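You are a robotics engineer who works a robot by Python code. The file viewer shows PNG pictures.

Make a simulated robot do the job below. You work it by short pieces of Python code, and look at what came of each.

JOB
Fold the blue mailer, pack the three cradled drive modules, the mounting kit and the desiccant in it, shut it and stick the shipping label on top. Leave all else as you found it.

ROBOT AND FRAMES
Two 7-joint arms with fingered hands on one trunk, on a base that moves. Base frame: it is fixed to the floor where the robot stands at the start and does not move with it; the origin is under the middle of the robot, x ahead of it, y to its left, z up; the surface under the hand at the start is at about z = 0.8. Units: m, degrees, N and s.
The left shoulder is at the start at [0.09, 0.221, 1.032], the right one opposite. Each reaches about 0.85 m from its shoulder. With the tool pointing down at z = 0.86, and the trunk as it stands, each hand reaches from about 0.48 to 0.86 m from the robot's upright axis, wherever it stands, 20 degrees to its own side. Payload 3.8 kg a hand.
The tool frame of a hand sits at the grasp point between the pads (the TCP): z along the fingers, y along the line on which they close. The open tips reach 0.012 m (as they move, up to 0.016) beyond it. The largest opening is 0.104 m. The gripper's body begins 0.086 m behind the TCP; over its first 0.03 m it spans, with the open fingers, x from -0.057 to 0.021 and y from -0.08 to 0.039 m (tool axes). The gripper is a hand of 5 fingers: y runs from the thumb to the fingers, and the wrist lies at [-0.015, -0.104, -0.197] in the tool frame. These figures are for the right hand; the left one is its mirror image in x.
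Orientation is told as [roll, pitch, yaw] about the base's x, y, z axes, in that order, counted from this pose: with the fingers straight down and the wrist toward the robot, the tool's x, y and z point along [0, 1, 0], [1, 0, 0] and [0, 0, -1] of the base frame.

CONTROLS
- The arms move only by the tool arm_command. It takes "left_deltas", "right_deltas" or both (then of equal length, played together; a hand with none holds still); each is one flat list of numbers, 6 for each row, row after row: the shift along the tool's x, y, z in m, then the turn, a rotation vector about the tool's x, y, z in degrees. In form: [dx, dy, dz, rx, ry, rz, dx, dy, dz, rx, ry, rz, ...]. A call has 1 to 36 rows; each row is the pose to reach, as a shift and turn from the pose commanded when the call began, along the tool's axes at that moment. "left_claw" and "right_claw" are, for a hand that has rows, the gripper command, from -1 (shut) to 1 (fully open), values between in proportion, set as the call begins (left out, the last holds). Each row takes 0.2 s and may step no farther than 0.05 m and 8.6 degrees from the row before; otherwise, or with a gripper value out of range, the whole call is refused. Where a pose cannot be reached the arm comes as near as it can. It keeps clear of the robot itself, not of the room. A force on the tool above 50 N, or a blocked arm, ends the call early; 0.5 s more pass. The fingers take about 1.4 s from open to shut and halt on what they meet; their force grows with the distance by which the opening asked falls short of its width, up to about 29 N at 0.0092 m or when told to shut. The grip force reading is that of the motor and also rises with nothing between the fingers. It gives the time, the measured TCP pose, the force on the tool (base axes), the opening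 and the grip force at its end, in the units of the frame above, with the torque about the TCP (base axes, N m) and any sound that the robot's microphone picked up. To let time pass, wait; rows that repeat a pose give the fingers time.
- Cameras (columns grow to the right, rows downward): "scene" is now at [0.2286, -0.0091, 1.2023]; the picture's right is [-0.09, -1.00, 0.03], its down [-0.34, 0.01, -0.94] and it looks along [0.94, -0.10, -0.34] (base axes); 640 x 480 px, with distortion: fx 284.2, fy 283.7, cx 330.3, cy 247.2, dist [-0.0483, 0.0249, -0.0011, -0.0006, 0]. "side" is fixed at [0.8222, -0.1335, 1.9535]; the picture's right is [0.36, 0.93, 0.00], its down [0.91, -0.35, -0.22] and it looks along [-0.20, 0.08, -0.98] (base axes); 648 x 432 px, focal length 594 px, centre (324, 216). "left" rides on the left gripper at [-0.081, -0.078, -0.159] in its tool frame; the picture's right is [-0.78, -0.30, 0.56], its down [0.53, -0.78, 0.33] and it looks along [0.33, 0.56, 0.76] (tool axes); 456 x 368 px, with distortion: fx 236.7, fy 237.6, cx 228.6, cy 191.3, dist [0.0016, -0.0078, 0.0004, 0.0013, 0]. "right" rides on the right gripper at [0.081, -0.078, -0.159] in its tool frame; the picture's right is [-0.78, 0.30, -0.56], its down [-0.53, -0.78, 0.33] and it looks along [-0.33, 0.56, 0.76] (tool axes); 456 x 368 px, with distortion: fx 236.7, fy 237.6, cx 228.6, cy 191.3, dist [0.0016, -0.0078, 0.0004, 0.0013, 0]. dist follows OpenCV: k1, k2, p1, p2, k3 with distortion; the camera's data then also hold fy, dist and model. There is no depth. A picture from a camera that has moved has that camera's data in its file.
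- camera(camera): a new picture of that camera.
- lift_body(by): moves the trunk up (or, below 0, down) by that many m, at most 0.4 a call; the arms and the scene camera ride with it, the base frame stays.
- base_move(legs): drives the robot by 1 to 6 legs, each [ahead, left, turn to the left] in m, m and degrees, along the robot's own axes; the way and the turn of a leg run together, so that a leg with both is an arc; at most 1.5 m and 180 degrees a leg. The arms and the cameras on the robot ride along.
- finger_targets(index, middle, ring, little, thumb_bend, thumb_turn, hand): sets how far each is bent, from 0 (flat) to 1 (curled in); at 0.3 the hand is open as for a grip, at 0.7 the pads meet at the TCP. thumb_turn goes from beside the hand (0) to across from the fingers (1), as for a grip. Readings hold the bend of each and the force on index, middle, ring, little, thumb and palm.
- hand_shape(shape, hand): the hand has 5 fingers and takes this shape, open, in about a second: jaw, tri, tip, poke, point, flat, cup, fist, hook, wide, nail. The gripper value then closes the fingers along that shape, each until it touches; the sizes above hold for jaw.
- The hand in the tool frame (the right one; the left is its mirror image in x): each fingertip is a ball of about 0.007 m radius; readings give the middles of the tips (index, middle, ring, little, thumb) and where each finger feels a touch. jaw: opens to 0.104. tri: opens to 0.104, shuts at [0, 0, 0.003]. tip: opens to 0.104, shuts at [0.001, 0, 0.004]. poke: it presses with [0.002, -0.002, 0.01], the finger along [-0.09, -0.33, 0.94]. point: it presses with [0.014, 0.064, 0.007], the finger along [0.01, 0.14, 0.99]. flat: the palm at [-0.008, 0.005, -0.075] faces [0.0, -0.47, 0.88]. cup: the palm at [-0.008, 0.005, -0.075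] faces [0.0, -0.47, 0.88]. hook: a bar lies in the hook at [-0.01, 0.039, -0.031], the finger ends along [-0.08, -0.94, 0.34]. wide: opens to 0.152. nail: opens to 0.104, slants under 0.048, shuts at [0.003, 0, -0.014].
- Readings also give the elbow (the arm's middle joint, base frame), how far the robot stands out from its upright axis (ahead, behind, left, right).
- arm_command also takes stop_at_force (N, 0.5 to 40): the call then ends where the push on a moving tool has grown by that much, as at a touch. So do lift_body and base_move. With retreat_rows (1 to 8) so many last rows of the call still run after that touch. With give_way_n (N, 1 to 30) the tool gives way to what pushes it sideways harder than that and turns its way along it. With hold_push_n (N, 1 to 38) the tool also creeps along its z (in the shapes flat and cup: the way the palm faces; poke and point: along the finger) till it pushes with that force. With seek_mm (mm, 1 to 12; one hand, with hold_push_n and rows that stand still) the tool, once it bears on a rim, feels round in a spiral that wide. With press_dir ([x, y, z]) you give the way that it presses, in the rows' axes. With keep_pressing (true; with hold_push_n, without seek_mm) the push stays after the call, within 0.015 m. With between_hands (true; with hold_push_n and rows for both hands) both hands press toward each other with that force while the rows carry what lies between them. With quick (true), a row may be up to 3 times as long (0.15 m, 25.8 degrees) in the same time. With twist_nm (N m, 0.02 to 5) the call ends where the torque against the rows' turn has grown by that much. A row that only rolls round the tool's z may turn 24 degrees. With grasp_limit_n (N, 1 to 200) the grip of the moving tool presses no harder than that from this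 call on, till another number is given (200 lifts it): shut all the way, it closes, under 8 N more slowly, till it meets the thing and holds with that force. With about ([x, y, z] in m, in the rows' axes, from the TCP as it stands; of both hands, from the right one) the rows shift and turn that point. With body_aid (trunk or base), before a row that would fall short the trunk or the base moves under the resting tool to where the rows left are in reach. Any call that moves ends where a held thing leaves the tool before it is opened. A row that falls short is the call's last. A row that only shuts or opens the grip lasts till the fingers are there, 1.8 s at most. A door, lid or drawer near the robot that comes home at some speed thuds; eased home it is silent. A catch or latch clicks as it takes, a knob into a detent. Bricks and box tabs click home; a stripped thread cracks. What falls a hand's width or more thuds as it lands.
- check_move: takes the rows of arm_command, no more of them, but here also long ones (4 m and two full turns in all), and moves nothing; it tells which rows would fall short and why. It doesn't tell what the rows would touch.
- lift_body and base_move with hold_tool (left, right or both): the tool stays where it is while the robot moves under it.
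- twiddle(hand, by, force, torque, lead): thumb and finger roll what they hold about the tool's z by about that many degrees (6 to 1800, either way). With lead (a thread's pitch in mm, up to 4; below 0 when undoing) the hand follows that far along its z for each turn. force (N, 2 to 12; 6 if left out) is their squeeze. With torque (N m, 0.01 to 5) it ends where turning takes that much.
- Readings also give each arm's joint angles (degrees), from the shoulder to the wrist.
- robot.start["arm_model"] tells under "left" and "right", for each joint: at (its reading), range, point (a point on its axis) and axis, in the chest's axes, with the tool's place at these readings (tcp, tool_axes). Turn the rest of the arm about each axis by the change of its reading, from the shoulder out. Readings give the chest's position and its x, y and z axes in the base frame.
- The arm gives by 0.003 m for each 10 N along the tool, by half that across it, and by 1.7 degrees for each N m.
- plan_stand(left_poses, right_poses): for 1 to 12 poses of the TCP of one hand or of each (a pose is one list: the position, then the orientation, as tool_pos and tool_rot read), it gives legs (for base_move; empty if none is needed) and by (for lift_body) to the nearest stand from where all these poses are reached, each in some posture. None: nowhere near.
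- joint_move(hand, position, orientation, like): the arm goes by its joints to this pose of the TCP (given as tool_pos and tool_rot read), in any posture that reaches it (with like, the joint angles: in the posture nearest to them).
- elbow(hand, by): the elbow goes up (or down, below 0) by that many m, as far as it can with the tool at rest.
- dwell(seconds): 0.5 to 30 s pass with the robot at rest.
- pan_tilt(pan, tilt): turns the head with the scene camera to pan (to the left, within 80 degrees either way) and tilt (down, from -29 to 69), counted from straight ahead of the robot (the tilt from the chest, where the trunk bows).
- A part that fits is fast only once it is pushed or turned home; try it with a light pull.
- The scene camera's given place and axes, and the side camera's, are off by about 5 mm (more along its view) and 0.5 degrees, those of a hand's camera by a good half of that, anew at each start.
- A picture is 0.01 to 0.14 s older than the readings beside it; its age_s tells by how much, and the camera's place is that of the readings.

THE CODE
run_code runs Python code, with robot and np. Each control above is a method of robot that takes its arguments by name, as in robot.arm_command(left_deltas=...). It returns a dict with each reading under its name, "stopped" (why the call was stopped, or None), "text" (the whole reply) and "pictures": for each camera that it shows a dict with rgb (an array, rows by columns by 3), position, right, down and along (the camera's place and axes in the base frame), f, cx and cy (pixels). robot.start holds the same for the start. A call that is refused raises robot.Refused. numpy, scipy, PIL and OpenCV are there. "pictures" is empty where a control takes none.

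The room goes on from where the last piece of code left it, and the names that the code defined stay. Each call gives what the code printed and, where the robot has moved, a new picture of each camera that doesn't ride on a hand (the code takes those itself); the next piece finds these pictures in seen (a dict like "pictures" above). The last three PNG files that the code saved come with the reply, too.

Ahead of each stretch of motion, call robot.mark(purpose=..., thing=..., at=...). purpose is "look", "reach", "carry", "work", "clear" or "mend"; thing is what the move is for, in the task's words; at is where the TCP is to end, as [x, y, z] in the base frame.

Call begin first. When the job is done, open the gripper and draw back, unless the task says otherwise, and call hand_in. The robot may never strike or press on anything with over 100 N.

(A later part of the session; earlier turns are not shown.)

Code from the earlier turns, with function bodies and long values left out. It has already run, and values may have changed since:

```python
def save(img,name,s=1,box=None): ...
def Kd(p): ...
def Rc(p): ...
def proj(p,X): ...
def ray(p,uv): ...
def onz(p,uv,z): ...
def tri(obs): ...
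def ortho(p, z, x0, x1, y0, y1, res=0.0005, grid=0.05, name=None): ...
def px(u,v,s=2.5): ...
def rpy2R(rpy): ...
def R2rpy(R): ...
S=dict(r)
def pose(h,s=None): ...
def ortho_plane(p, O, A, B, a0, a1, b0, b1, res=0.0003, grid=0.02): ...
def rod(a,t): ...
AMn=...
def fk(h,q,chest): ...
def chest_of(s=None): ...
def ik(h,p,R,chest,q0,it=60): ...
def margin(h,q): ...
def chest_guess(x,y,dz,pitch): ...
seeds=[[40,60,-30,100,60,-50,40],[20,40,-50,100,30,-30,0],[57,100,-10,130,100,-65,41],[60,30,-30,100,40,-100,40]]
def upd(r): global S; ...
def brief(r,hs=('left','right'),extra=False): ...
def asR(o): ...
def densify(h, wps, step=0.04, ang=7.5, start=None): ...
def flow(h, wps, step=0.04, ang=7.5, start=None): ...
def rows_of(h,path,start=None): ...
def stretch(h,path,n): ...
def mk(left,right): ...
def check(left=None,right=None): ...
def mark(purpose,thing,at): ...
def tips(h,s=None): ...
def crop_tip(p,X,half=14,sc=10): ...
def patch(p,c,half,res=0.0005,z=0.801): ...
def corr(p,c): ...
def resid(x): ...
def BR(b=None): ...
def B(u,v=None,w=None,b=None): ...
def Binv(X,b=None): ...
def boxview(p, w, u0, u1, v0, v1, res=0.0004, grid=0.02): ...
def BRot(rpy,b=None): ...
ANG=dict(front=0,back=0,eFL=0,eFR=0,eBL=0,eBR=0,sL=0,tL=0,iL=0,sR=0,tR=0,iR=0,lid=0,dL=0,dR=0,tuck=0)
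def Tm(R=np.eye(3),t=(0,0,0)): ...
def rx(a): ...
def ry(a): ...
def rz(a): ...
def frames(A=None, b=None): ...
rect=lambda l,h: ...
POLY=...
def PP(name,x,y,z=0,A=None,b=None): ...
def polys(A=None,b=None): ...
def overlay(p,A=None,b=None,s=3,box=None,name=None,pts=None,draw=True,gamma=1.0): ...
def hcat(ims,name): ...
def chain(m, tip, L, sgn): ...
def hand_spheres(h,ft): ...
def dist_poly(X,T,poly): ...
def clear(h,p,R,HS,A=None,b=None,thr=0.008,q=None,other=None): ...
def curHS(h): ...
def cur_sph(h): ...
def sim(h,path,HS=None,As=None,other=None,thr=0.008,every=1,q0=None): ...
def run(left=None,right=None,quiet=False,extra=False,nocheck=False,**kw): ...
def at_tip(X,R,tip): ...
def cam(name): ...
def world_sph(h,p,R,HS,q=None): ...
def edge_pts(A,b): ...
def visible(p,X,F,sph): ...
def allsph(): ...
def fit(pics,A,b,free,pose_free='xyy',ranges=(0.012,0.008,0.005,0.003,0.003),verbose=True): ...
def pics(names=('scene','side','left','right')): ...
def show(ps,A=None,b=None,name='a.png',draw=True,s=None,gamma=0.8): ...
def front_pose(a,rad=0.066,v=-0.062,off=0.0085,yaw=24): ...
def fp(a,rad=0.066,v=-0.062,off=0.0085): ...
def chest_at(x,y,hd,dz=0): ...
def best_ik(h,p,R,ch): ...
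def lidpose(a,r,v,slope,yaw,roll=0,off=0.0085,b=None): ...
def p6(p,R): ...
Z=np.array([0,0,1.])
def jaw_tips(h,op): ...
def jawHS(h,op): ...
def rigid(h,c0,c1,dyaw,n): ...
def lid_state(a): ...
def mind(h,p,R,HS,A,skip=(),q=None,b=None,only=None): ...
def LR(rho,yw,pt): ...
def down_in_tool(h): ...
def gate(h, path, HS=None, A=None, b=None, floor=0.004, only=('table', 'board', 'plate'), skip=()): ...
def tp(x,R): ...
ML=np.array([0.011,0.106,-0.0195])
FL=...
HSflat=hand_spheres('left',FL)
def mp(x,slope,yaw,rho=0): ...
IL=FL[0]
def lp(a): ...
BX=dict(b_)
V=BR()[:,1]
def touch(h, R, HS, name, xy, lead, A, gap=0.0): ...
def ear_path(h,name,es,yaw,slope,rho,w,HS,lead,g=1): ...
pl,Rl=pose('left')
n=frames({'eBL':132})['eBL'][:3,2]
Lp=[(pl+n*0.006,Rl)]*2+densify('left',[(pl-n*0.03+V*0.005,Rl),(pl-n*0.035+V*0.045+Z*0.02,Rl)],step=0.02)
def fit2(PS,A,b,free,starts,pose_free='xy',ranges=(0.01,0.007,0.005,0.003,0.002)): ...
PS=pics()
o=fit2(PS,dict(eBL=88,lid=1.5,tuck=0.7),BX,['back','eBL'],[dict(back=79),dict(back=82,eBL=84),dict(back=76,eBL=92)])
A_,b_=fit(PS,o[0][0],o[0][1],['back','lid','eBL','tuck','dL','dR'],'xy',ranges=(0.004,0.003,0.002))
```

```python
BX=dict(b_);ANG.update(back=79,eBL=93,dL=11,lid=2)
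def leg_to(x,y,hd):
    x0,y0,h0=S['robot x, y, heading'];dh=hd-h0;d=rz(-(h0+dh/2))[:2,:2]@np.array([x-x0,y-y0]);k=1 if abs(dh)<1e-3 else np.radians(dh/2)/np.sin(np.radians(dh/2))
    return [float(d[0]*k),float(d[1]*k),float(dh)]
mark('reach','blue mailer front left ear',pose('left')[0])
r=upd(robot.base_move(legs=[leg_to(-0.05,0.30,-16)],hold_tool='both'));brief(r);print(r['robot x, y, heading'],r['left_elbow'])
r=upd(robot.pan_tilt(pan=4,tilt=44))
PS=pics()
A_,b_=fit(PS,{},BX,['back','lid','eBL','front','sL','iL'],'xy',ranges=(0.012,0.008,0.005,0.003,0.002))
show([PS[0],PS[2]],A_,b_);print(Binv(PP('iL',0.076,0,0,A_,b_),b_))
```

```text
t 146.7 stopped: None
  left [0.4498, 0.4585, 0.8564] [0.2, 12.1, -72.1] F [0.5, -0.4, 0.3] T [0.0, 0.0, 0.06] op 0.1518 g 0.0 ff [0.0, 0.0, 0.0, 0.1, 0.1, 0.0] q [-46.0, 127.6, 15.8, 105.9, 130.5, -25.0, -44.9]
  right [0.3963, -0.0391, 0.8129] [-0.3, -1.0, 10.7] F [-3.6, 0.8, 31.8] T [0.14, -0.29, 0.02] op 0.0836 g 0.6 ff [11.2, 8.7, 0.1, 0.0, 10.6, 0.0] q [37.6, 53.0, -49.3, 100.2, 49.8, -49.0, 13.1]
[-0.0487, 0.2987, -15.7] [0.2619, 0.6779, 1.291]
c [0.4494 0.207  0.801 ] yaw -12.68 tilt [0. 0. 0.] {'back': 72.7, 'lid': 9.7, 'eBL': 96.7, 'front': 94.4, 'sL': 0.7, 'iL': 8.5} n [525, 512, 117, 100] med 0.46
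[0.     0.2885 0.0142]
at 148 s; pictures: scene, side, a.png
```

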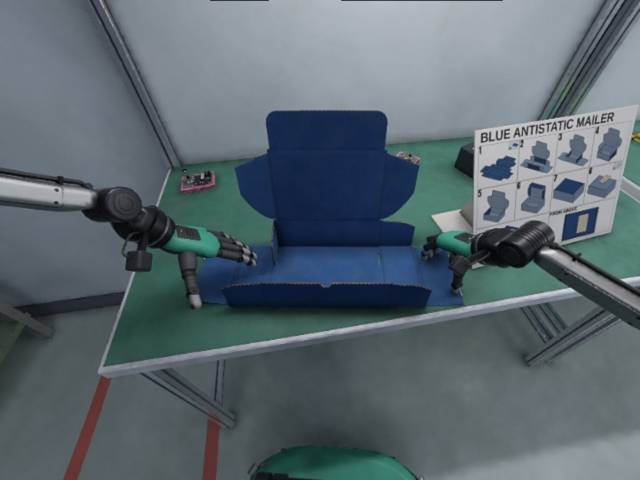

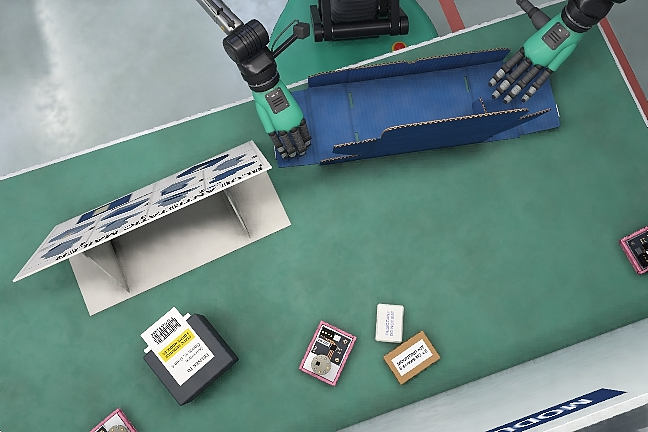

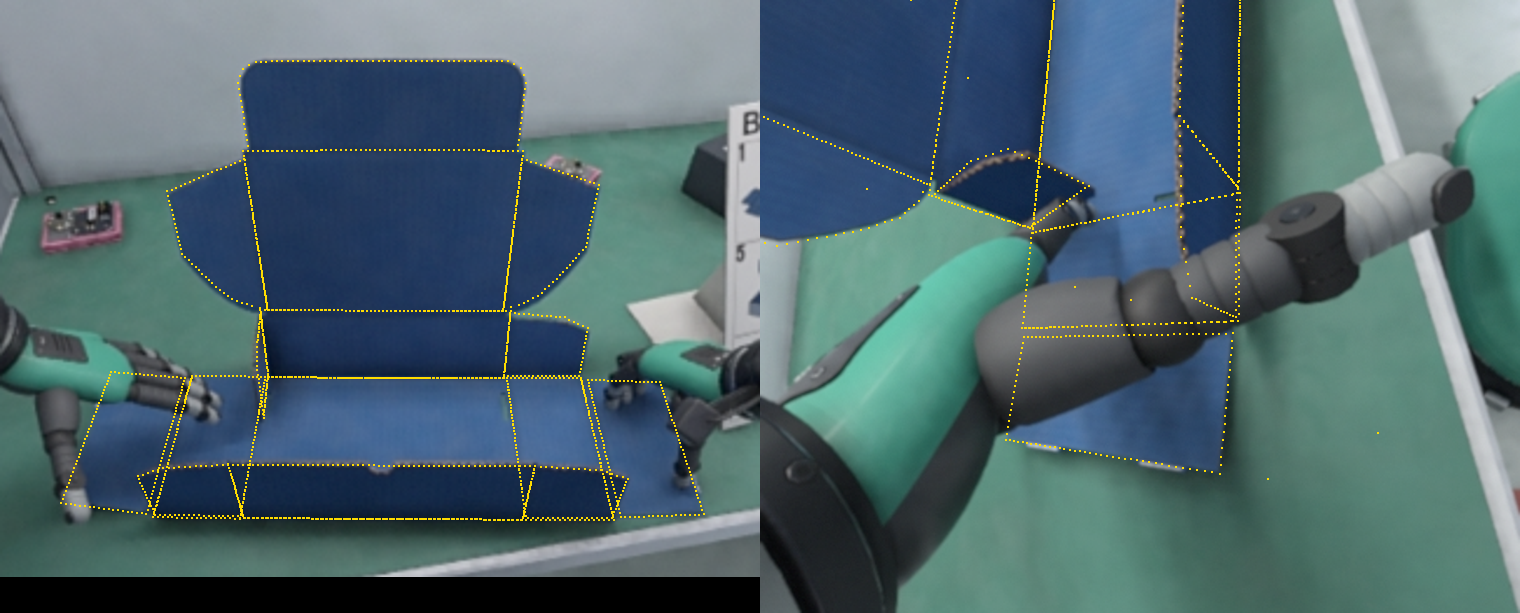

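```python
BX=dict(b_);U=BR()[:,0];V=BR()[:,1];ANG.update(front=94.3,back=78.5,lid=2,eBL=94,sL=0.7,iL=8.5)
es=[0,12,24,36,48,60,72,84,96,108,118,127,134,138]
EF=ear_path('left','eFL',es,([0,30,138],[-38,-42,-104]),([0,135],[40,46]),([0,45,135],[0.055,0.060,0.064]),([0,135],[0.026,0.028]),HSflat,ML)
pl,Rl=pose('left');p0,R0_=EF[0]
Lp=flow('left',[(pl+Z*0.055+V*0.02-U*0.02,Rl),(p0-U*0.02+Z*0.075+V*0.015,R0_),(p0-U*0.012,R0_)],step=0.035)
q=sim('left',Lp,HSflat,thr=0.012)
sim('left',EF,HSflat,As=[{'eFL':e,'front':91} for e in es],thr=0.012,q0=q);check(Lp+EF);
```

```text
0 ring3; 12 ring3; 24 middle3; 36 middle3; 48 middle3; 60 middle3; 72 middle3; 84 middle3; 96 middle3; 108 index2; 118 index2; 127 index2; 134 index2; 138 index2; 
5 [-0.199  0.254  0.108] e0 j4:3 
6 [-0.209  0.25   0.093] e1 j2:1 
7 [-0.206  0.244  0.062] e0 j2:1 
8 [-0.201  0.237  0.031] e0 j2:1 
0 [-0.189  0.237  0.031] e0 j2:1 middle3-eFL:6 ring2-eFL:8 ring3-eFL:-2
1 [-0.172  0.242  0.031] e0 j2:2 middle3-eFL:2 ring2-eFL:9 ring3-eFL:-2
2 [-0.154  0.243  0.031] e0 j2:2 middle2-eFL:10 middle3-eFL:-1 ring2-eFL:10 ring3-eFL:-1
3 [-0.137  0.246  0.031] e0 j2:5 index3-eFL:11 middle2-eFL:10 middle3-eFL:-1 ring3-eFL:2
4 [-0.117  0.249  0.032] e0 j2:9 index2-eFL:11 index3-eFL:10 middle2-eFL:11 middle3-eFL:-1 ring3-eFL:4
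5 [-0.098  0.249  0.032] e0 j2:12 index2-eFL:9 index3-eFL:8 middle2-eFL:11 middle3-eFL:-1 ring3-eFL:6
6 [-0.08   0.245  0.033] e0 j2:13 index2-eFL:7 index3-eFL:6 middle2-eFL:11 middle3-eFL:-0 ring3-eFL:8
7 [-0.064  0.239  0.034] e0 j2:13 index2-eFL:5 index3-eFL:4 middle2-eFL:11 middle3-eFL:-0 ring3-eFL:10
8 [-0.049  0.23   0.035] e0 j1:11 index2-eFL:3 index3-eFL:2 middle2-eFL:11 middle3-eFL:0 ring3-eBL:11
9 [-0.037  0.22   0.036] e0 j1:7 index1-eFL:12 index2-eFL:1 index3-eFL:1 middle2-eFL:11 middle3-eFL:1 ring2-eBL:9 ring3-eBL:0
10 [-0.028  0.212  0.037] e0 j1:5 index2-eFL:2 index3-eFL:2 middle3-eFL:4 ring2-eBL:3 ring3-eBL:3 little1-eBL:9 little2-eBL:-1 little3-eBL:-1
11 [-0.02   0.204  0.038] e0 j1:3 index1-eFL:12 index2-eFL:2 index3-eFL:2 middle3-eFL:6 ring1-eBL:7 ring2-eBL:5 ring3-eBL:7 little1-eBL:0 little2-eBL:-9 little3-eBL:-5
12 [-0.015  0.198  0.039] e0 j1:2 index1-eFL:12 index2-eFL:2 index3-eFL:2 middle3-eFL:8 ring1-eBL:7 ring2-eBL:7 little1-eBL:-0 little2-eBL:-2 little3-eBL:4
13 [-0.013  0.194  0.039] e0 j1:1 index1-eFL:11 index2-eFL:2 index3-eFL:2 middle3-eFL:8 ring1-eBL:8 ring2-eBL:9 little1-eBL:3 little2-eBL:3 little3-eBL:10
23 rows: every row is in reach
left fingertips at the last pose, as now bent (base frame): [[0.424, 0.315, 0.833], [0.441, 0.298, 0.825], [0.463, 0.294, 0.831], [0.491, 0.3, 0.85], [0.386, 0.453, 0.919]]
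at 148 s; pictures: scene, side
```

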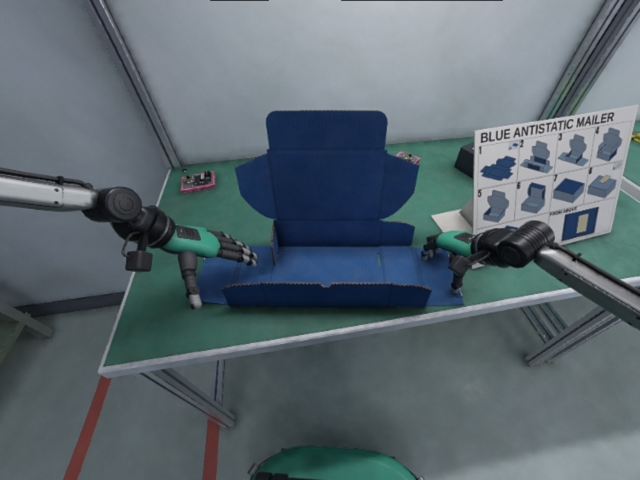

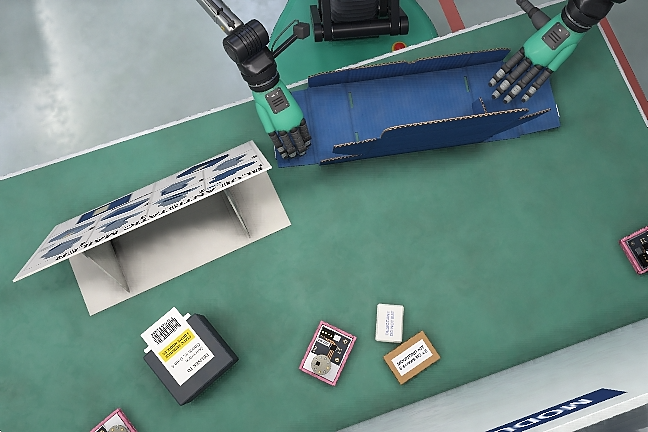

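```python
def ear_path2(h,name,es,yaw,slope,rho,w,HS,lead0,lead1):
    out=[];sg=np.sign(POLY[name][2,1])
    for e in es:
        R=BRot([0,np.interp(e,*slope)-28,np.interp(e,*yaw)]);t=np.interp(e,[40,125],[0,1])
        p,R,tag=touch(h,R,HS,name,(np.interp(e,*rho),sg*np.interp(e,*w)),np.array(lead0)*(1-t)+np.array(lead1)*t,{name:e,'front':91});out.append((p,R));print(e,tag,end='; ')
    print();return out
EF=ear_path2('left','eFL',es,([0,60,138],[-48,-55,-66]),([0,135],[42,50]),([0,45,135],[0.050,0.060,0.056]),([0,135],[0.026,0.034]),HSflat,ML,IL)
for i in(0,6,13):
    print([ (round(margin('left',q).min()),round(e*1000),q.round().tolist()) for q,e in [ik('left',*EF[i],chest_of(),s) for s in([20,70,-40,110,90,-50,-30],[50,60,-70,120,80,-50,0],S['left_joint angles'])]])
p0,R0_=EF[0]
Lp=flow('left',[(pl+Z*0.05+V*0.02-U*0.02,Rl),(p0-U*0.012+Z*0.07+V*0.02,R0_),(p0-U*0.010,R0_)],step=0.035)
q=sim('left',Lp,HSflat,thr=0.012,q0=[20,70,-40,110,90,-50,-30])
sim('left',EF,HSflat,As=[{'eFL':e,'front':91} for e in es],thr=0.007,q0=q);
```

```text
0 ring3; 12 ring3; 24 ring3; 36 middle3; 48 middle3; 60 middle3; 72 middle3; 84 index2; 96 index2; 108 index2; 118 index2; 127 index2; 134 index2; 138 index2; 
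[(12, 0, [13.0, 94.0, -40.0, 132.0, 71.0, -41.0, -1.0]), (12, 0, [45.0, 93.0, -71.0, 132.0, 71.0, -43.0, -2.0]), (1, 0, [-34.0, 146.0, -13.0, 132.0, 124.0, 7.0, -22.0])]
[(32, 0, [34.0, 68.0, -43.0, 112.0, 73.0, -68.0, -19.0]), (32, 0, [56.0, 73.0, -69.0, 112.0, 79.0, -61.0, -17.0]), (9, 0, [-43.0, 138.0, 8.0, 112.0, 128.0, -19.0, -32.0])]
[(35, 0, [43.0, 54.0, -48.0, 107.0, 68.0, -80.0, -23.0]), (37, 0, [61.0, 60.0, -71.0, 107.0, 76.0, -70.0, -19.0]), (1, 0, [-50.0, 146.0, 19.0, 107.0, 127.0, -26.0, -31.0])]
7 [-0.193  0.247  0.034] e0 j4:11 
0 [-0.183  0.247  0.034] e0 j4:12 ring3-eFL:0
1 [-0.167  0.254  0.036] e0 j4:16 ring3-eFL:0
2 [-0.149  0.256  0.038] e0 j4:20 middle3-eFL:4 ring3-eFL:0
3 [-0.131  0.254  0.039] e0 j4:23 middle3-eFL:0 ring3-eFL:0
4 [-0.115  0.252  0.04 ] e0 j4:27 middle3-eFL:0 ring3-eFL:5
5 [-0.102  0.245  0.041] e0 j4:29 index2-eFL:7 index3-eFL:6 middle3-eFL:0
6 [-0.09   0.237  0.042] e0 j4:32 index2-eFL:2 index3-eFL:2 middle3-eFL:0
7 [-0.08   0.228  0.043] e0 j4:34 index2-eFL:0 index3-eFL:0 middle3-eFL:3
8 [-0.072  0.219  0.044] e0 j4:36 index2-eFL:0 index3-eFL:0
9 [-0.067  0.209  0.044] e0 j6:37 index2-eFL:0 index3-eFL:0
10 [-0.065  0.199  0.045] e0 j6:35 index1-eFL:6 index2-eFL:0 index3-eFL:0 ring3-eBL:-3
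11 [-0.065  0.191  0.046] e0 j6:34 index1-eFL:4 index2-eFL:0 index3-eFL:0 ring2-eBL:2 ring3-eBL:-3
12 [-0.068  0.186  0.047] e0 j6:33 index1-eFL:3 index2-eFL:0 index3-eFL:0 ring2-eBL:5 ring3-eBL:4 little2-eBL:3 little3-eBL:3
13 [-0.069  0.183  0.047] e0 j6:33 index1-eFL:3 index2-eFL:0 index3-eFL:0 little2-eBL:-0 little3-eBL:-0
at 148 s; pictures: none, as the robot has not moved
```

```python
import inspect
PS=pics()
show(PS,ANG,BX,name='a.png')
brief(S,extra=True)
```

```text
t 147.8 stopped: None
  left [0.4498, 0.4584, 0.8564] [0.2, 12.1, -72.2] F [0.2, -0.4, 0.7] T [0.0, 0.01, -0.01] op 0.1518 g 0.2 ff [0.1, 0.1, 0.1, 0.1, 0.0, 0.0] q [-46.1, 127.6, 15.7, 105.9, 130.5, -25.0, -44.9]
    bend [0.0, 0.0, 0.0, 0.0, 0.34, 0.07] tips [[-0.0118, 0.096, -0.0248], [0.0116, 0.1063, -0.0201], [0.0332, 0.0979, -0.0242], [0.0556, 0.0746, -0.0354], [-0.1065, -0.0318, -0.0723]]
  right [0.3963, -0.0391, 0.8129] [-0.3, -1.0, 10.7] F [-3.6, 0.3, 29.8] T [0.13, -0.33, 0.02] op 0.0836 g 0.6 ff [10.9, 9.1, 0.0, 0.0, 10.4, 0.1] q [37.6, 52.9, -49.4, 100.2, 49.8, -49.0, 13.1]
    bend [0.39, 0.39, 0.38, 0.39, 0.37, 0.98] tips [[0.0063, 0.0486, 0.004], [-0.011, 0.0481, 0.0025], [-0.0288, 0.0505, -0.0003], [-0.0432, 0.048, -0.0143], [0.0001, -0.0537, 0.0016]]
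at 148 s; pictures: none, as the robot has not moved
```

```python
show(PS[:2],ANG,BX,name='a.png');show(PS[2:],ANG,BX,name='b.png')
```

```text
at 148 s; pictures: a.png, b.png
```

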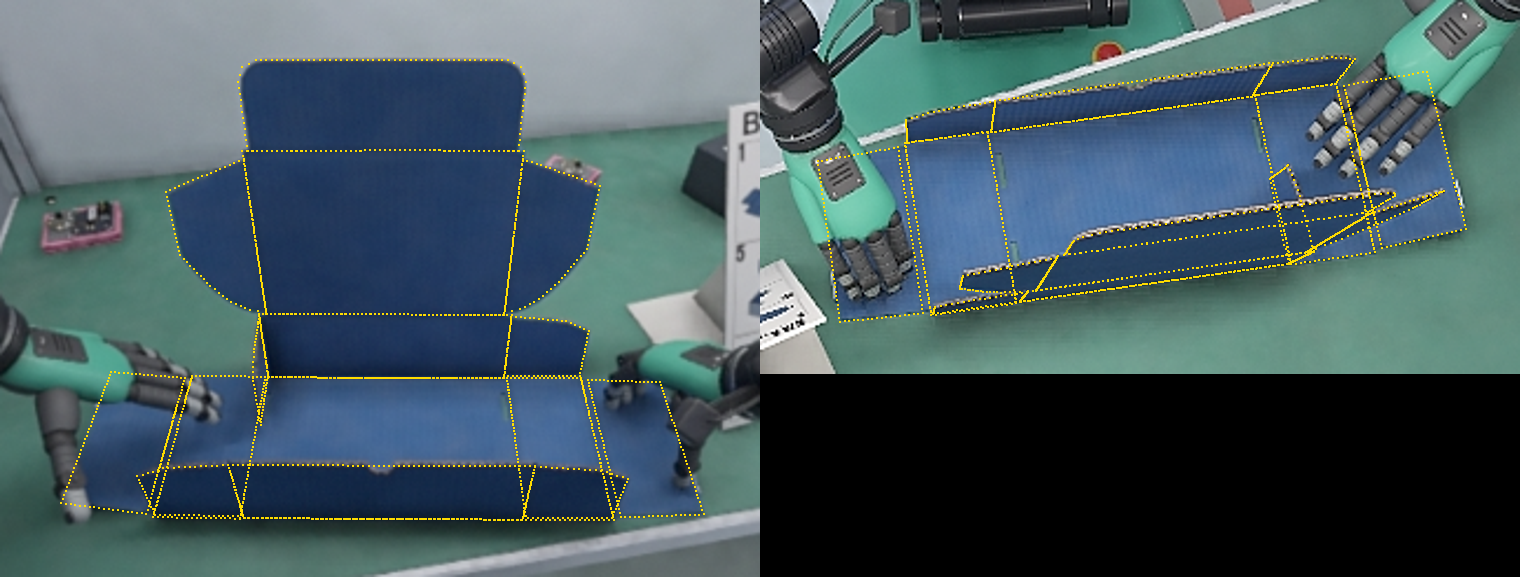

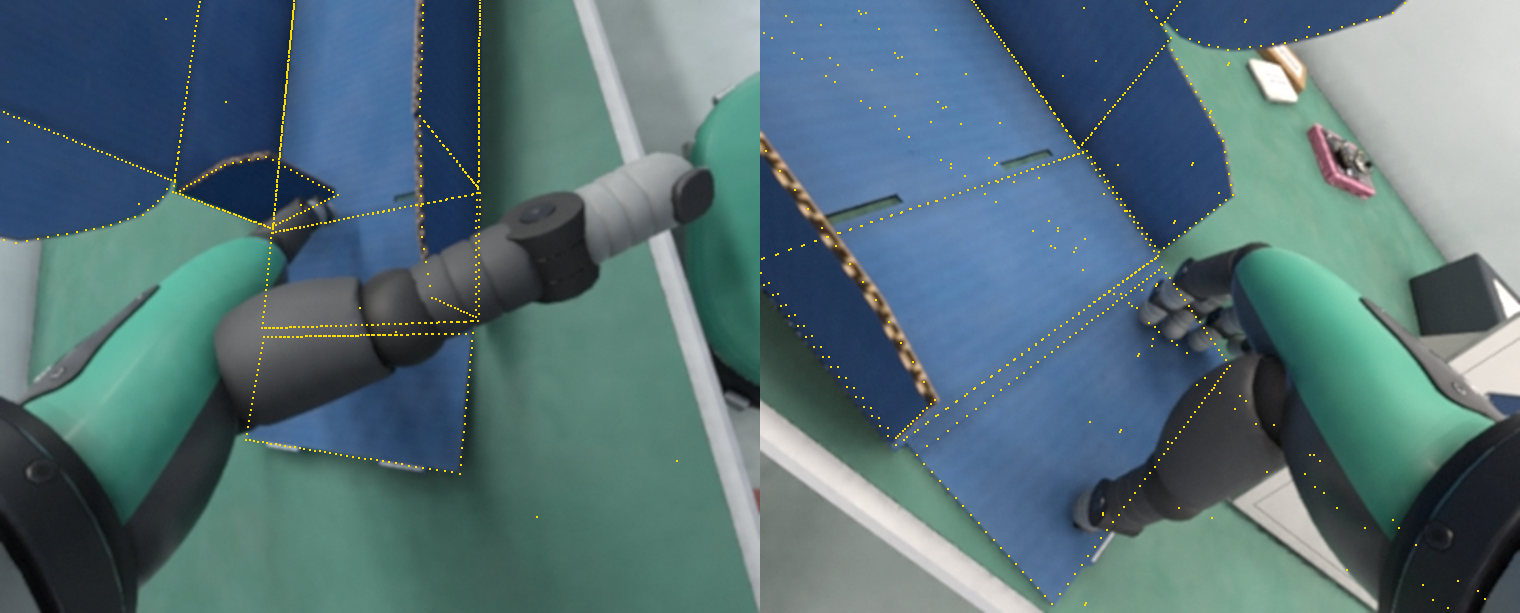

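```python
print(len(Lp),len(EF),es)
for p,R in Lp+EF: print(Binv(p).round(3),np.round(R2rpy(BR().T@R),1))
As=[{}]*len(Lp)+[{'eFL':e,'front':91} for e in es]
sim('left',Lp+EF,HSflat,As)
try: check(left=Lp+EF)
except Exception as e: print(e)
```

```text
8 14 [0, 12, 24, 36, 48, 60, 72, 84, 96, 108, 118, 127, 134, 138]
[-0.061  0.256  0.085] [  0.2  12.1 -59.5]
[-0.079  0.267  0.105] [  0.2  12.2 -58.8]
[-0.111  0.27   0.105] [  0.1  12.7 -55.9]
[-0.143  0.27   0.105] [  0.   13.1 -53.6]
[-0.175  0.269  0.105] [  0.   13.5 -51.2]
[-0.196  0.265  0.095] [ -0.  14. -48.]
[-0.195  0.257  0.064] [ -0.  14. -48.]
[-0.193  0.247  0.034] [ -0.  14. -48.]
[-0.183  0.247  0.034] [  0.  14. -48.]
[-0.167  0.254  0.036] [  0.   14.7 -49.4]
[-0.149  0.256  0.038] [  0.   15.4 -50.8]
[-0.131  0.254  0.039] [  0.   16.1 -52.2]
[-0.115  0.252  0.04 ] [  0.   16.8 -53.6]
[-0.102  0.245  0.041] [  0.   17.6 -55. ]
[-0.09   0.237  0.042] [  0.   18.3 -56.7]
[-0.08   0.228  0.043] [  0.   19.  -58.4]
[-0.072  0.219  0.044] [  0.   19.7 -60.1]
[-0.067  0.209  0.044] [  0.   20.4 -61.8]
[-0.065  0.199  0.045] [  0.   21.  -63.2]
[-0.065  0.191  0.046] [  0.   21.5 -64.4]
[-0.068  0.186  0.047] [  0.   21.9 -65.4]
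[-0.069  0.183  0.047] [  0.  22. -66.]
6 [-0.195  0.257  0.064] e0 j2:5 
7 [-0.193  0.247  0.034] e0 j2:1 
8 [-0.183  0.247  0.034] e0 j2:2 ring2-eFL:8 ring3-eFL:0
9 [-0.167  0.254  0.036] e0 j2:6 ring3-eFL:0
10 [-0.149  0.256  0.038] e0 j2:9 middle3-eFL:4 ring3-eFL:0
11 [-0.131  0.254  0.039] e0 j2:10 middle3-eFL:0 ring3-eFL:0
12 [-0.115  0.252  0.04 ] e0 j2:11 middle3-eFL:0 ring3-eFL:5
13 [-0.102  0.245  0.041] e0 j2:10 index2-eFL:7 index3-eFL:6 middle3-eFL:0
14 [-0.09   0.237  0.042] e0 j2:9 index2-eFL:2 index3-eFL:2 middle3-eFL:0
15 [-0.08   0.228  0.043] e0 j2:8 index2-eFL:0 index3-eFL:0 middle3-eFL:3
16 [-0.072  0.219  0.044] e0 j2:6 index2-eFL:0 index3-eFL:0 middle3-eFL:7
17 [-0.067  0.209  0.044] e0 j2:5 index1-eFL:7 index2-eFL:0 index3-eFL:0 middle3-eBL:7
18 [-0.065  0.199  0.045] e0 j2:3 index1-eFL:6 index2-eFL:0 index3-eFL:0 ring2-eBL:7 ring3-eBL:-3
19 [-0.065  0.191  0.046] e0 j2:2 index1-eFL:4 index2-eFL:0 index3-eFL:0 ring2-eBL:2 ring3-eBL:-3
20 [-0.068  0.186  0.047] e0 j2:1 index1-eFL:3 index2-eFL:0 index3-eFL:0 ring2-eBL:5 ring3-eBL:4 little2-eBL:3 little3-eBL:3
21 [-0.069  0.183  0.047] e0 j2:1 index1-eFL:3 index2-eFL:0 index3-eFL:0 ring3-eBL:7 little2-eBL:-0 little3-eBL:-0
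22 rows: every row is in reach
left fingertips at the last pose, as now bent (base frame): [[0.43, 0.302, 0.834], [0.453, 0.299, 0.826], [0.474, 0.309, 0.833], [0.492, 0.33, 0.852], [0.316, 0.381, 0.927]]
at 148 s; pictures: scene, side
```

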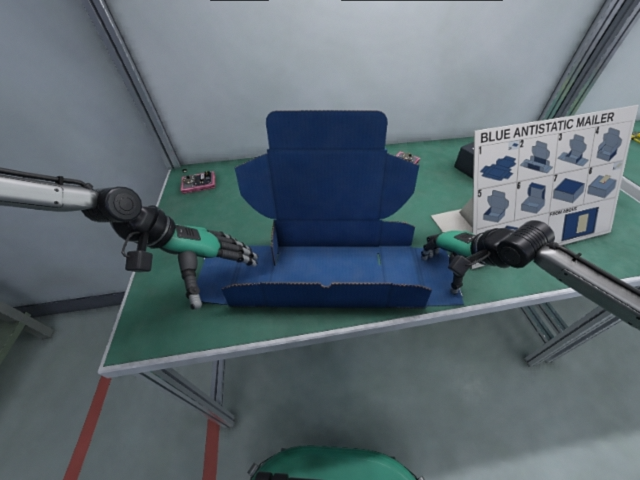

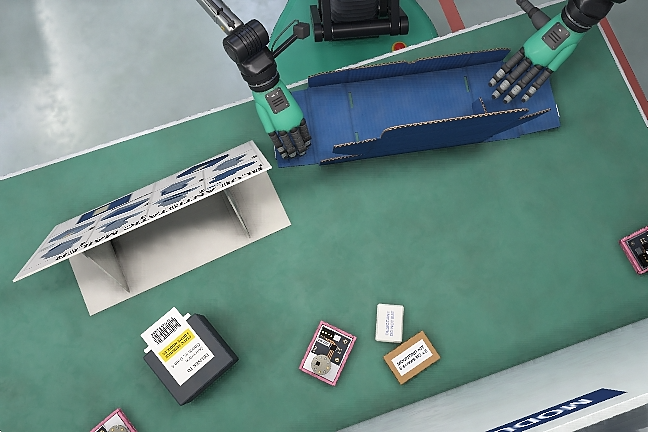

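```python
gate('left',Lp+EF,HSflat)
mark('reach','front-left ear of the mailer',Lp[-1][0])
r=run(left=Lp+[EF[0]])
mark('work','front-left ear of the mailer',EF[-1][0])
r=run(left=EF[1:]+[EF[-1]])
PS=pics()
show(PS[:2],{**ANG,'eFL':138,'front':91},BX,name='a.png');show(PS[2:],{**ANG,'eFL':138,'front':91},BX,name='b.png')
```

```text
gate left 19 mm (19, 'table', np.str_('middle3'))
t 150.0 stopped: None
  > left joints allow a turn about the tool's z of: [130.0, 0.0]
  left [0.3241, 0.4872, 0.8338] [-0.2, 14.0, -60.5] F [-0.3, 0.6, -1.5] T [-0.02, 0.01, 0.01] op 0.1518 g 0.1 ff [0.0, 0.0, 0.0, 0.0, 0.0, 0.1] q [-33.6, 145.1, -13.0, 132.0, 129.2, 7.0, -27.7]
t 153.3 stopped: None
  > left joints allow a turn about the tool's z of: [40.0, -10.0]
  left [0.4224, 0.4027, 0.8496] [0.5, 21.9, -78.3] F [0.4, 0.9, 0.2] T [-0.03, 0.02, 0.12] op 0.1533 g 0.6 ff [1.2, 0.0, 0.0, 0.0, 0.0, 0.0] q [-52.9, 139.1, 25.6, 107.4, 114.2, -30.9, -23.2]
at 153 s; pictures: scene, side, a.png, b.png
```

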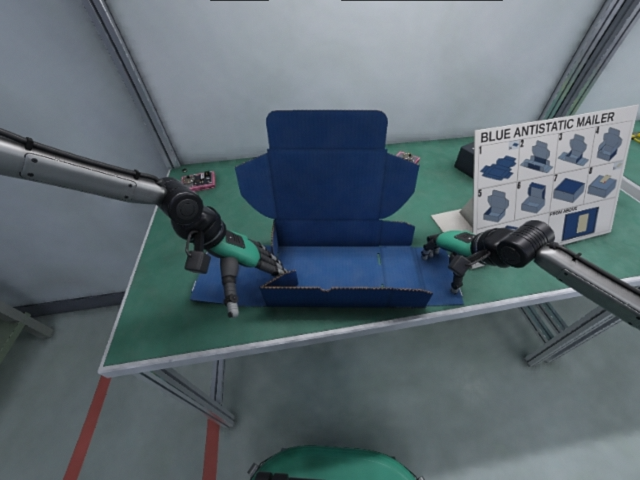

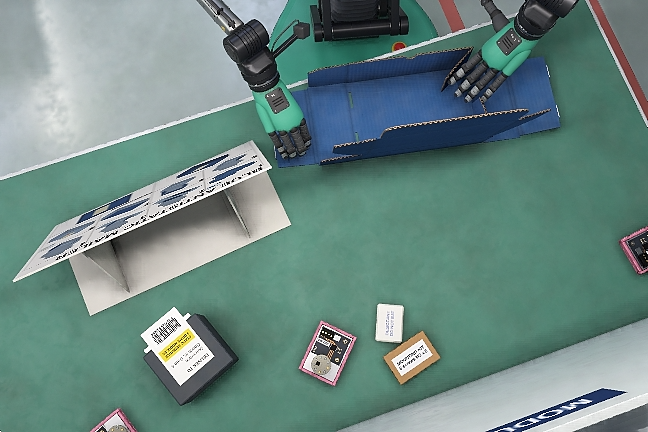

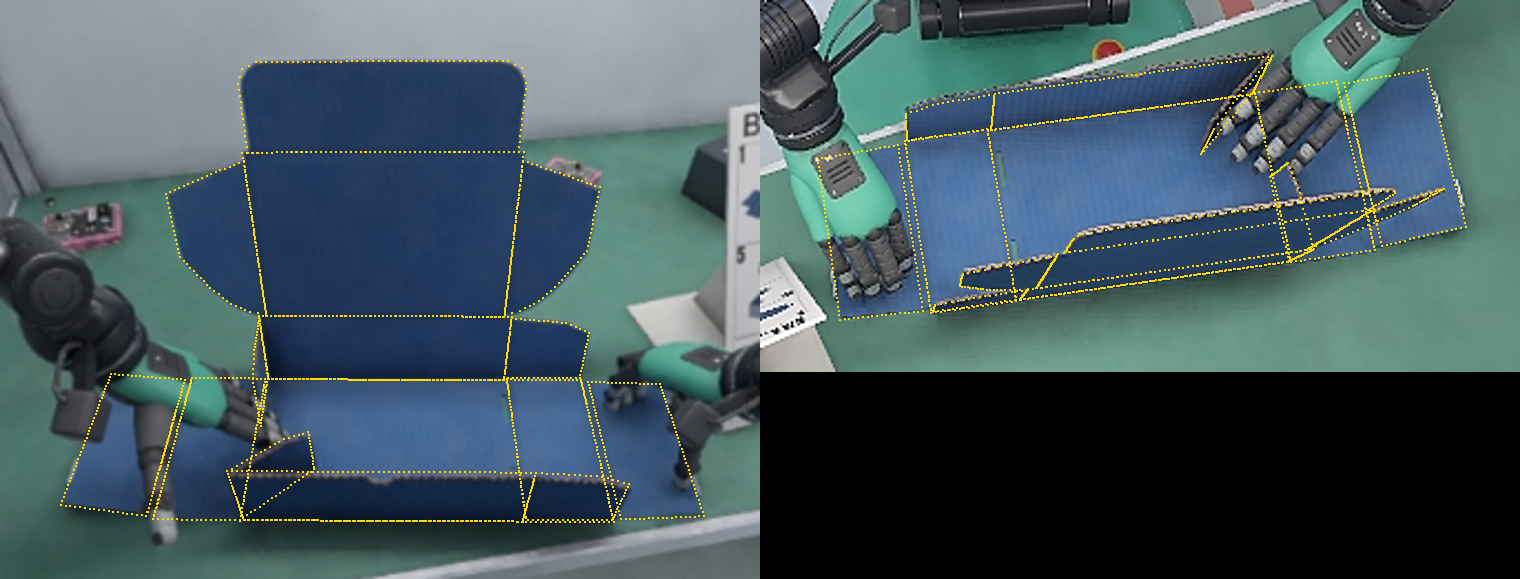

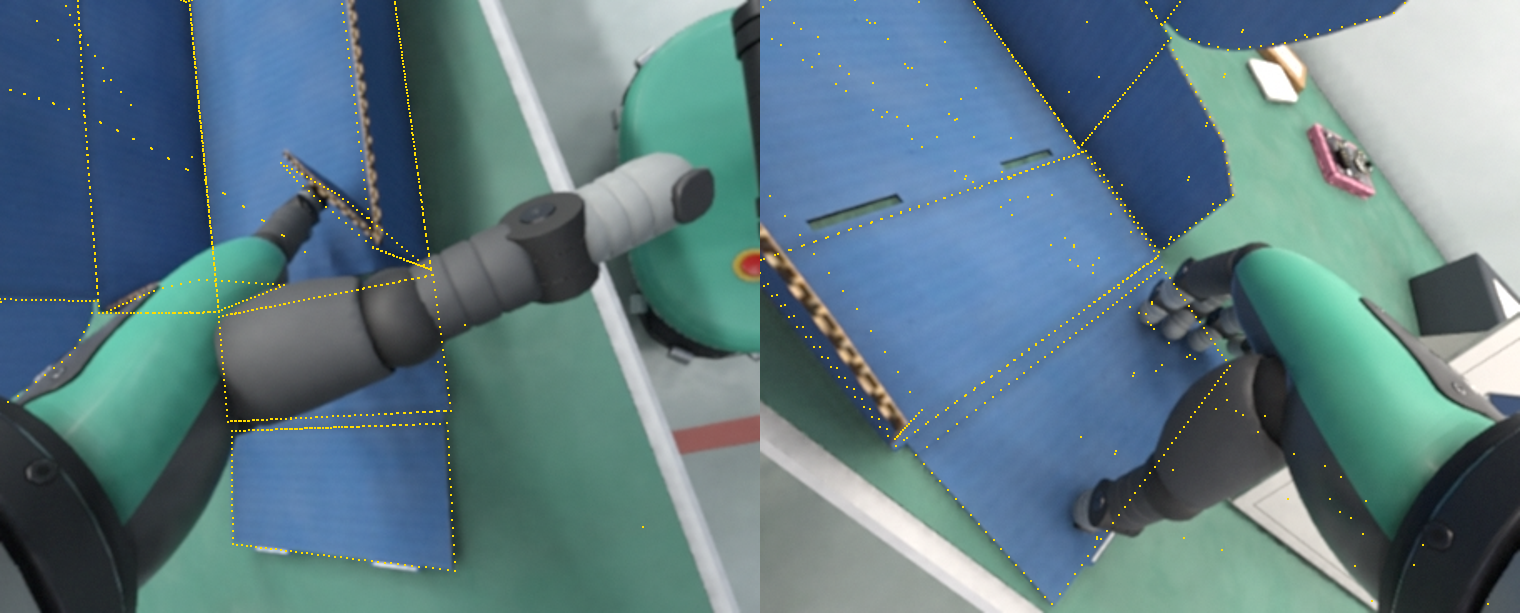

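```python
A1,b1=fit(PS,{**ANG,'eFL':138,'front':88},BX,['front','eFL','eBL','back'],'xy')
print(POLY['eFL'],POLY['eBL'])
print(HSflat[2][:5], FL, IL, ML)
print(AMn['left']['rg'])
print(S['left_elbow'],S['chest position'])
```

```text
c [0.4499 0.2072 0.801 ] yaw -12.84 tilt [0. 0. 0.] {'front': 85.9, 'eFL': 140.4, 'eBL': 98.0, 'back': 78.4} n [536, 476, 147, 104] med 0.45
[[0.     0.003 ]
 [0.0797 0.003 ]
 [0.0797 0.06  ]
 [0.055  0.0715]
 [0.     0.0765]] [[ 0.     -0.003 ]
 [ 0.0797 -0.003 ]
 [ 0.0797 -0.06  ]
 [ 0.055  -0.0715]
 [ 0.     -0.0765]]
['palm' 'palm' 'palm' 'palm' 'palm'] [[-0.0111  0.0956 -0.0246]
 [ 0.011   0.1059 -0.0193]
 [ 0.0322  0.098  -0.0248]
 [ 0.0546  0.075  -0.0358]
 [-0.1057 -0.0266 -0.0712]] [-0.0111  0.0956 -0.0246] [ 0.011   0.106  -0.0195]
[[ -66.  170.]
 [ -23.  147.]
 [-147.  147.]
 [   2.  144.]
 [-164.  164.]
 [-115.  115.]
 [-172.  172.]]
[0.2957, 0.6248, 1.2963] [-0.0568, 0.3031, 1.2007]
at 153 s; pictures: none, as the robot has not moved
```

```python
print(S['stands out'], S['robot x, y, heading'])
BX=b1;ANG.update(front=89,eFL=96,eBL=96,back=78.5)
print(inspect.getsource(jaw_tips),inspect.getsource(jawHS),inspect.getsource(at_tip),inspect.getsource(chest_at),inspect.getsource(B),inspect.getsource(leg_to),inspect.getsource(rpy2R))
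print(seeds)
for op in (0.104,0.05,0.01): print(op,jaw_tips('left',op).round(3).tolist())
print(POLY['sL'],POLY['iL'])
```

```text
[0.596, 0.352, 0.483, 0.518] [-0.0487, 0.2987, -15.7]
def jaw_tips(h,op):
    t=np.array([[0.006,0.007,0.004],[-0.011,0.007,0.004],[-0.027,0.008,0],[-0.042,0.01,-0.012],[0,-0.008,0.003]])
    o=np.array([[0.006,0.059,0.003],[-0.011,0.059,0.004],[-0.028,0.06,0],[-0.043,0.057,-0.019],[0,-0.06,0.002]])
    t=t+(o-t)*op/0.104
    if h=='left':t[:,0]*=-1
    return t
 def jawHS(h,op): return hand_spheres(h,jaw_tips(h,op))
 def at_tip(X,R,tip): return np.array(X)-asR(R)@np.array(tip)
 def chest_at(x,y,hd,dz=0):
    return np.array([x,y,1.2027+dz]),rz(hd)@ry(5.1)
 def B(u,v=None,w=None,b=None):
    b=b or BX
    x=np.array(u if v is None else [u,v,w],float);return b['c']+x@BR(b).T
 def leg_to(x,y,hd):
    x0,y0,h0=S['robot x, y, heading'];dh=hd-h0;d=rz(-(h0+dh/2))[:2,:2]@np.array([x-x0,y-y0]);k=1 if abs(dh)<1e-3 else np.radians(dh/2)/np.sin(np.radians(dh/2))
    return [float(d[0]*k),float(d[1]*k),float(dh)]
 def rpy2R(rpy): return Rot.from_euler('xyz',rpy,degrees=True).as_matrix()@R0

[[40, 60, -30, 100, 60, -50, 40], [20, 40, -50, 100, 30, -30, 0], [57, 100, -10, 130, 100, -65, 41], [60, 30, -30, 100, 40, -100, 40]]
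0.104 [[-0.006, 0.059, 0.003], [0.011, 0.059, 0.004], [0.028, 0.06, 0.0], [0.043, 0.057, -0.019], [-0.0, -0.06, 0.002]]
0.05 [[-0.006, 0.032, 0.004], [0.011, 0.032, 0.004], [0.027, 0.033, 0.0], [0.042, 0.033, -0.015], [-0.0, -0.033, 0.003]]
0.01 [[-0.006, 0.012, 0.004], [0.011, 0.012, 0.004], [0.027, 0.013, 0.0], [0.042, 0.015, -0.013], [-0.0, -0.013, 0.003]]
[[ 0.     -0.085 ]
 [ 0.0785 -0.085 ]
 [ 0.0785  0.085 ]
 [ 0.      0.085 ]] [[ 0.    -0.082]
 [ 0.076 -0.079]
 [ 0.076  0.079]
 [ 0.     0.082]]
at 153 s; pictures: none, as the robot has not moved
```

```python
def hp(h,x,pt,yw,tip):
    R=BRot([0,pt,yw]);return (at_tip(B(x),R,tip),R)
def side_paths(h,yw,u0=-0.008):
    g=1 if h=='left' else -1
    M=ML*[g,1,1]
    SA=[hp(h,(u0+0.011,g*0.312,0.035),4,yw,M),hp(h,(u0+0.011,g*0.303,0.0075),4,yw,M),hp(h,(u0+0.011,g*0.277,0.0075),4,yw,M)]
    for th,rho,pt in[(12,0.145,2),(24,0.142,-2),(36,0.14,-7),(48,0.139,-12),(60,0.138,-18),(72,0.138,-24),(82,0.139,-29),(91,0.14,-33)]:
        SA.append(hp(h,(u0+0.011,g*(0.128+rho*np.cos(np.radians(th))),rho*np.sin(np.radians(th))),pt,yw,M))
    J=jaw_tips(h,0.05)
    SB=[hp(h,(u0+0.011,g*v,w),pt,yw,J[1]) for v,w,pt in[(0.135,0.12,-35),(0.11,0.122,-35),(0.092,0.11,-33),(0.082,0.088,-30)]]
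    SB+=[hp(h,(u0,g*0.1375,w),pt,yw,J[4]) for w,pt in[(0.053,-20),(0.05,-10),(0.048,0)]]
    SB+=[hp(h,(u0,g*0.1375,0.046),0,yw,jaw_tips(h,0.01)[4])]
    return SA,SB
def path_margin(h,path,ch,seedlist):
    best=(-99,None)
    for s0 in seedlist:
        q=np.array(s0,float);m=99;q1=None
        for p,R in path:
            q,e=ik(h,p,R,ch,q)
            if q1 is None:q1=q.copy()
            m=min(m,margin(h,q).min() if e<1e-3 else -e*1000)
        if m>best[0]:best=(m,q1,q)
    return best
sl=[S['left_joint angles'],[20,70,-40,110,90,-50,-30],[0,90,-20,110,100,-40,-30],[40,60,-30,100,60,-50,40]]
hold=[hp('right',(0,-0.04,0.01),0,y,[0,0,0.004]) for y in (40,)]
for (x,y,hd) in[(-0.049,0.299,-15.7),(-0.04,0.36,-25),(-0.03,0.42,-35),(0.0,0.48,-45),(0.0,0.36,-25),(0.02,0.45,-35),(0.05,0.55,-55)]:
    ch=chest_at(x,y,hd);o=[]
    for yw in(-90,-80,-70):
        SA,SB=side_paths('left',yw);m=path_margin('left',SA+SB,ch,sl);o.append((round(m[0]),m[1].round().astype(int).tolist()))
    print((x,y,hd),o,'R',round(path_margin('right',hold,ch,[S['right_joint angles']]+seeds)[0]))
```

```text
(-0.049, 0.299, -15.7) [(25, [48, 55, -38, 52, 96, -90, -103]), (34, [37, 63, -34, 65, 102, -81, -92]), (42, [21, 67, -20, 76, 102, -73, -80])] R 50
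(-0.04, 0.36, -25) [(35, [22, 71, -26, 73, 108, -78, -94]), (29, [7, 80, -19, 82, 117, -65, -86]), (-1, [-31, 81, 14, 92, 116, -55, -75])] R 46
(-0.03, 0.42, -35) [(24, [-35, 78, 21, 88, 117, -65, -89]), (28, [-38, 66, 32, 96, 103, -66, -75]), (-26, [21, 106, -61, 104, 149, -32, -90])] R 39
(0.0, 0.48, -45) [(-22, [34, 108, -74, 103, 149, -40, -101]), (-22, [33, 112, -77, 110, 153, -30, -98]), (-55, [54, 115, -95, 117, 135, -24, -77])] R 33
(0.0, 0.36, -25) [(30, [5, 81, -20, 85, 118, -68, -94]), (29, [-35, 80, 19, 93, 116, -61, -84]), (27, [-36, 66, 28, 101, 100, -64, -69])] R 47
(0.02, 0.45, -35) [(24, [-42, 69, 31, 102, 105, -66, -78]), (-25, [17, 107, -56, 109, 145, -33, -92]), (-46, [25, 110, -66, 116, 142, -23, -82])] R 50
(0.05, 0.55, -55) [(-18, [43, 118, -90, 120, 149, -26, -99]), (-58, [49, 122, -97, 126, 141, -18, -86]), (-60, [52, 124, -103, 132, 123, -10, -63])] R 29
at 153 s; pictures: none, as the robot has not moved
```

```python
SA,SB=side_paths('left',-84)
p0,Rl=pose('left')
Lp=flow('left',[(p0+0.022*V+0.008*U,BRot([0,21,-66])),(p0+0.08*V+0.025*U+0.002*Z,BRot([0,16,-72])),SA[0]],step=0.035)
pr,Rr=pose('right')
Rh=BRot([0,0,45])
Rp=[(pr,Rr)]+flow('right',[(pr+0.03*Z+0.012*V,Rr),(B(-0.008,-0.14,0.05),BRot([0,0,38])),(B(-0.008,-0.062,0.04),Rh),(B(-0.008,-0.055,0.03),Rh)],step=0.04)
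print(len(Lp),len(Rp))
sim('left',Lp+SA[1:3],HSflat,[{'eFL':120},{'eFL':100}]+[{}]*20);print()
sim('right',Rp,None,{})
check(left=Lp,right=Rp)
oth=world_sph('right',B(-0.008,-0.055,0.013),Rh,curHS('right'))
print('SA');sim('left',SA,HSflat,{},other=oth,q0=[37,63,-34,65,102,-81,-92])
print('SB');sim('left',SB,jawHS('left',0.05),{},other=oth,q0=[37,63,-34,65,102,-81,-92])
r=check(left=Lp+SA[1:]+SB)
```

```text
7 7
3 [-0.034  0.318  0.047] e0 j1:3 
4 [-0.028  0.351  0.041] e0 j1:1 
5 [-0.023  0.384  0.033] e0 j1:1 
6 [-0.019  0.417  0.023] e15 j1:1 
7 [-0.019  0.408 -0.005] e26 j1:1 index3-table:7 middle3-table:1 ring3-table:7
8 [-0.019  0.382 -0.005] e22 j1:1 index2-iL:7 index3-iL:-8 middle2-iL:-3 middle3-iL:-7 ring2-iL:7 ring3-iL:-7 index3-table:7 middle3-table:1 ring3-table:7

0 [ 0.003 -0.252  0.012] e0 j4:44 index3-tR:7 index3-iR:-0 middle3-iR:1 ring3-iR:4 thumb3-iR:0 index3-table:3 middle3-table:4 ring3-table:7 thumb3-table:3
6 [-0.008 -0.055  0.03 ] e0 j4:48 
7 rows: left hand would fall short: row 7 (row 7: joint 1, 5 at its end (1 is at the shoulder); short by 0.023 m and 2.0 degrees; another posture of the arm reaches the last pose; with body_aid the robot looks for a place from which the rows are in reach)
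left fingertips at the last pose, as now bent (base frame): [[0.498, 0.514, 0.848], [0.521, 0.508, 0.834], [0.545, 0.514, 0.839], [0.57, 0.533, 0.853], [0.422, 0.657, 0.899]]
right fingertips at the last pose, as now bent (base frame): [[0.464, 0.185, 0.804], [0.473, 0.171, 0.804], [0.484, 0.158, 0.807], [0.491, 0.145, 0.822], [0.381, 0.126, 0.808]]
SA
1 [-0.019  0.408 -0.005] e0 j6:32 index3-table:7 middle3-table:1 ring3-table:7
2 [-0.019  0.382 -0.005] e0 j6:34 index2-iL:7 index3-iL:-8 middle2-iL:-3 middle3-iL:-7 ring2-iL:7 ring3-iL:-7 index3-table:7 middle3-table:1 ring3-table:7
10 [-0.016  0.202  0.066] e0 j6:38 
SB
7 [-0.007  0.125  0.049] e0 j6:46 
25 rows: left hand would fall short: row 7, 8, 9, 10, 11, 12, 13, 14, 15, 16, 17, 18, 19, 20, 21, 22, 23, 24 (row 7: joint 1, 5 at its end (1 is at the shoulder); short by 0.023 m and 2.0 degrees; another posture of the arm reaches the last pose; with body_aid the robot looks for a place from which the rows are in reach)
left fingertips at the last pose, as now bent (base frame): [[0.444, 0.228, 0.881], [0.467, 0.221, 0.867], [0.491, 0.227, 0.872], [0.516, 0.247, 0.884], [0.369, 0.374, 0.922]]
at 153 s; pictures: scene, side
```

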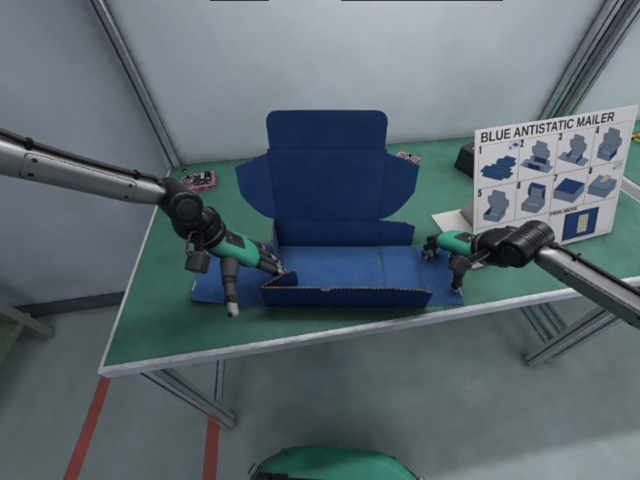

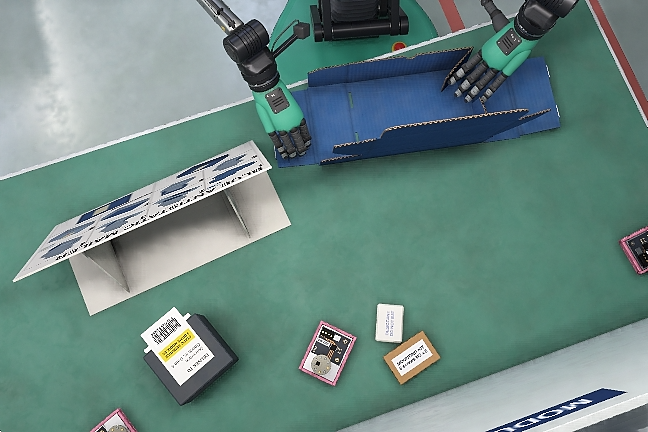

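```python
q,e=ik('left',*pose('left'),chest_of(),[20,70,-40,110,90,-50,-30]);print(q.round(),e,fk('left',q,chest_of())[2][3])
q2,e=ik('left',*SA[1],chest_of(),[37,63,-34,65,102,-81,-92]);print(q2.round(),e,fk('left',q2,chest_of())[2][3])
dz=float(fk('left',q,chest_of())[2][3][2]-S['left_elbow'][2]);print(dz)
```

```text
[ 42.  55. -48. 107.  68. -80. -22.] 4.425325041276338e-05 [0.2273 0.687  1.0612]
[ 42.  56. -36.  56.  98. -83. -98.] 0.00013288994027918296 [0.2257 0.6949 1.0702]
-0.23513128559899354
at 153 s; pictures: none, as the robot has not moved
```

```python
mark('reach','left side wall of the mailer',pose('left')[0])
r=upd(robot.elbow(hand='left',by=-0.2));brief(r);print(S['left_elbow'])
p0,Rl=pose('left')
Lp=flow('left',[(p0+0.022*V+0.008*U,BRot([0,21,-66])),(p0+0.08*V+0.025*U+0.002*Z,BRot([0,16,-72])),SA[0]],step=0.035)
sim('left',Lp+SA[1:3],HSflat,[{'eFL':120},{'eFL':100}]+[{}]*20);print()
r=check(left=Lp+SA[1:]+SB)
```

```text
t 154.4 stopped: None
  > left hand out of reach, approached as far as the arm can: row 1
  left [0.4221, 0.4024, 0.8492] [0.4, 21.9, -78.3] F [0.4, 0.4, -0.7] T [0.05, -0.01, 0.06] op 0.1518 g 0.8 ff [0.9, 0.1, 0.0, 0.0, 0.0, 0.0] q [-63.3, 127.2, 42.7, 108.0, 98.7, -43.3, -17.1]
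  right [0.3964, -0.0391, 0.8129] [-0.4, -0.8, 10.7] F [-3.8, -1.6, 30.3] T [0.15, -0.48, 0.05] op 0.0837 g 0.5 ff [11.1, 9.5, 0.0, 0.0, 9.1, 0.0] q [38.1, 53.4, -49.3, 100.9, 49.9, -49.6, 13.5]
[0.2864, 0.665, 1.2404]
0 [-0.059  0.217  0.048] e0 j1:2 
1 [-0.049  0.25   0.05 ] e0 j1:1 
2 [-0.041  0.284  0.05 ] e0 j1:1 
3 [-0.034  0.317  0.047] e0 j1:1 
4 [-0.028  0.351  0.041] e0 j1:1 
5 [-0.023  0.384  0.033] e0 j1:1 
6 [-0.019  0.417  0.023] e12 j1:1 
7 [-0.019  0.408 -0.005] e24 j1:1 index3-table:7 middle3-table:1 ring3-table:7
8 [-0.019  0.382 -0.005] e20 j1:1 index2-iL:7 index3-iL:-8 middle2-iL:-3 middle3-iL:-7 ring2-iL:7 ring3-iL:-7 index3-table:7 middle3-table:1 ring3-table:7

25 rows: left hand would fall short: row 7, 8, 9, 10, 11, 12, 13, 14, 15, 16, 17, 18, 19, 20, 21, 22, 23, 24 (row 7: joint 1, 5 at its end (1 is at the shoulder); short by 0.018 m and 2.0 degrees; another posture of the arm reaches the last pose; with body_aid the robot looks for a place from which the rows are in reach)
left fingertips at the last pose, as now bent (base frame): [[0.443, 0.232, 0.879], [0.467, 0.222, 0.868], [0.491, 0.228, 0.872], [0.516, 0.248, 0.884], [0.369, 0.374, 0.923]]
at 154 s; pictures: scene, side
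```

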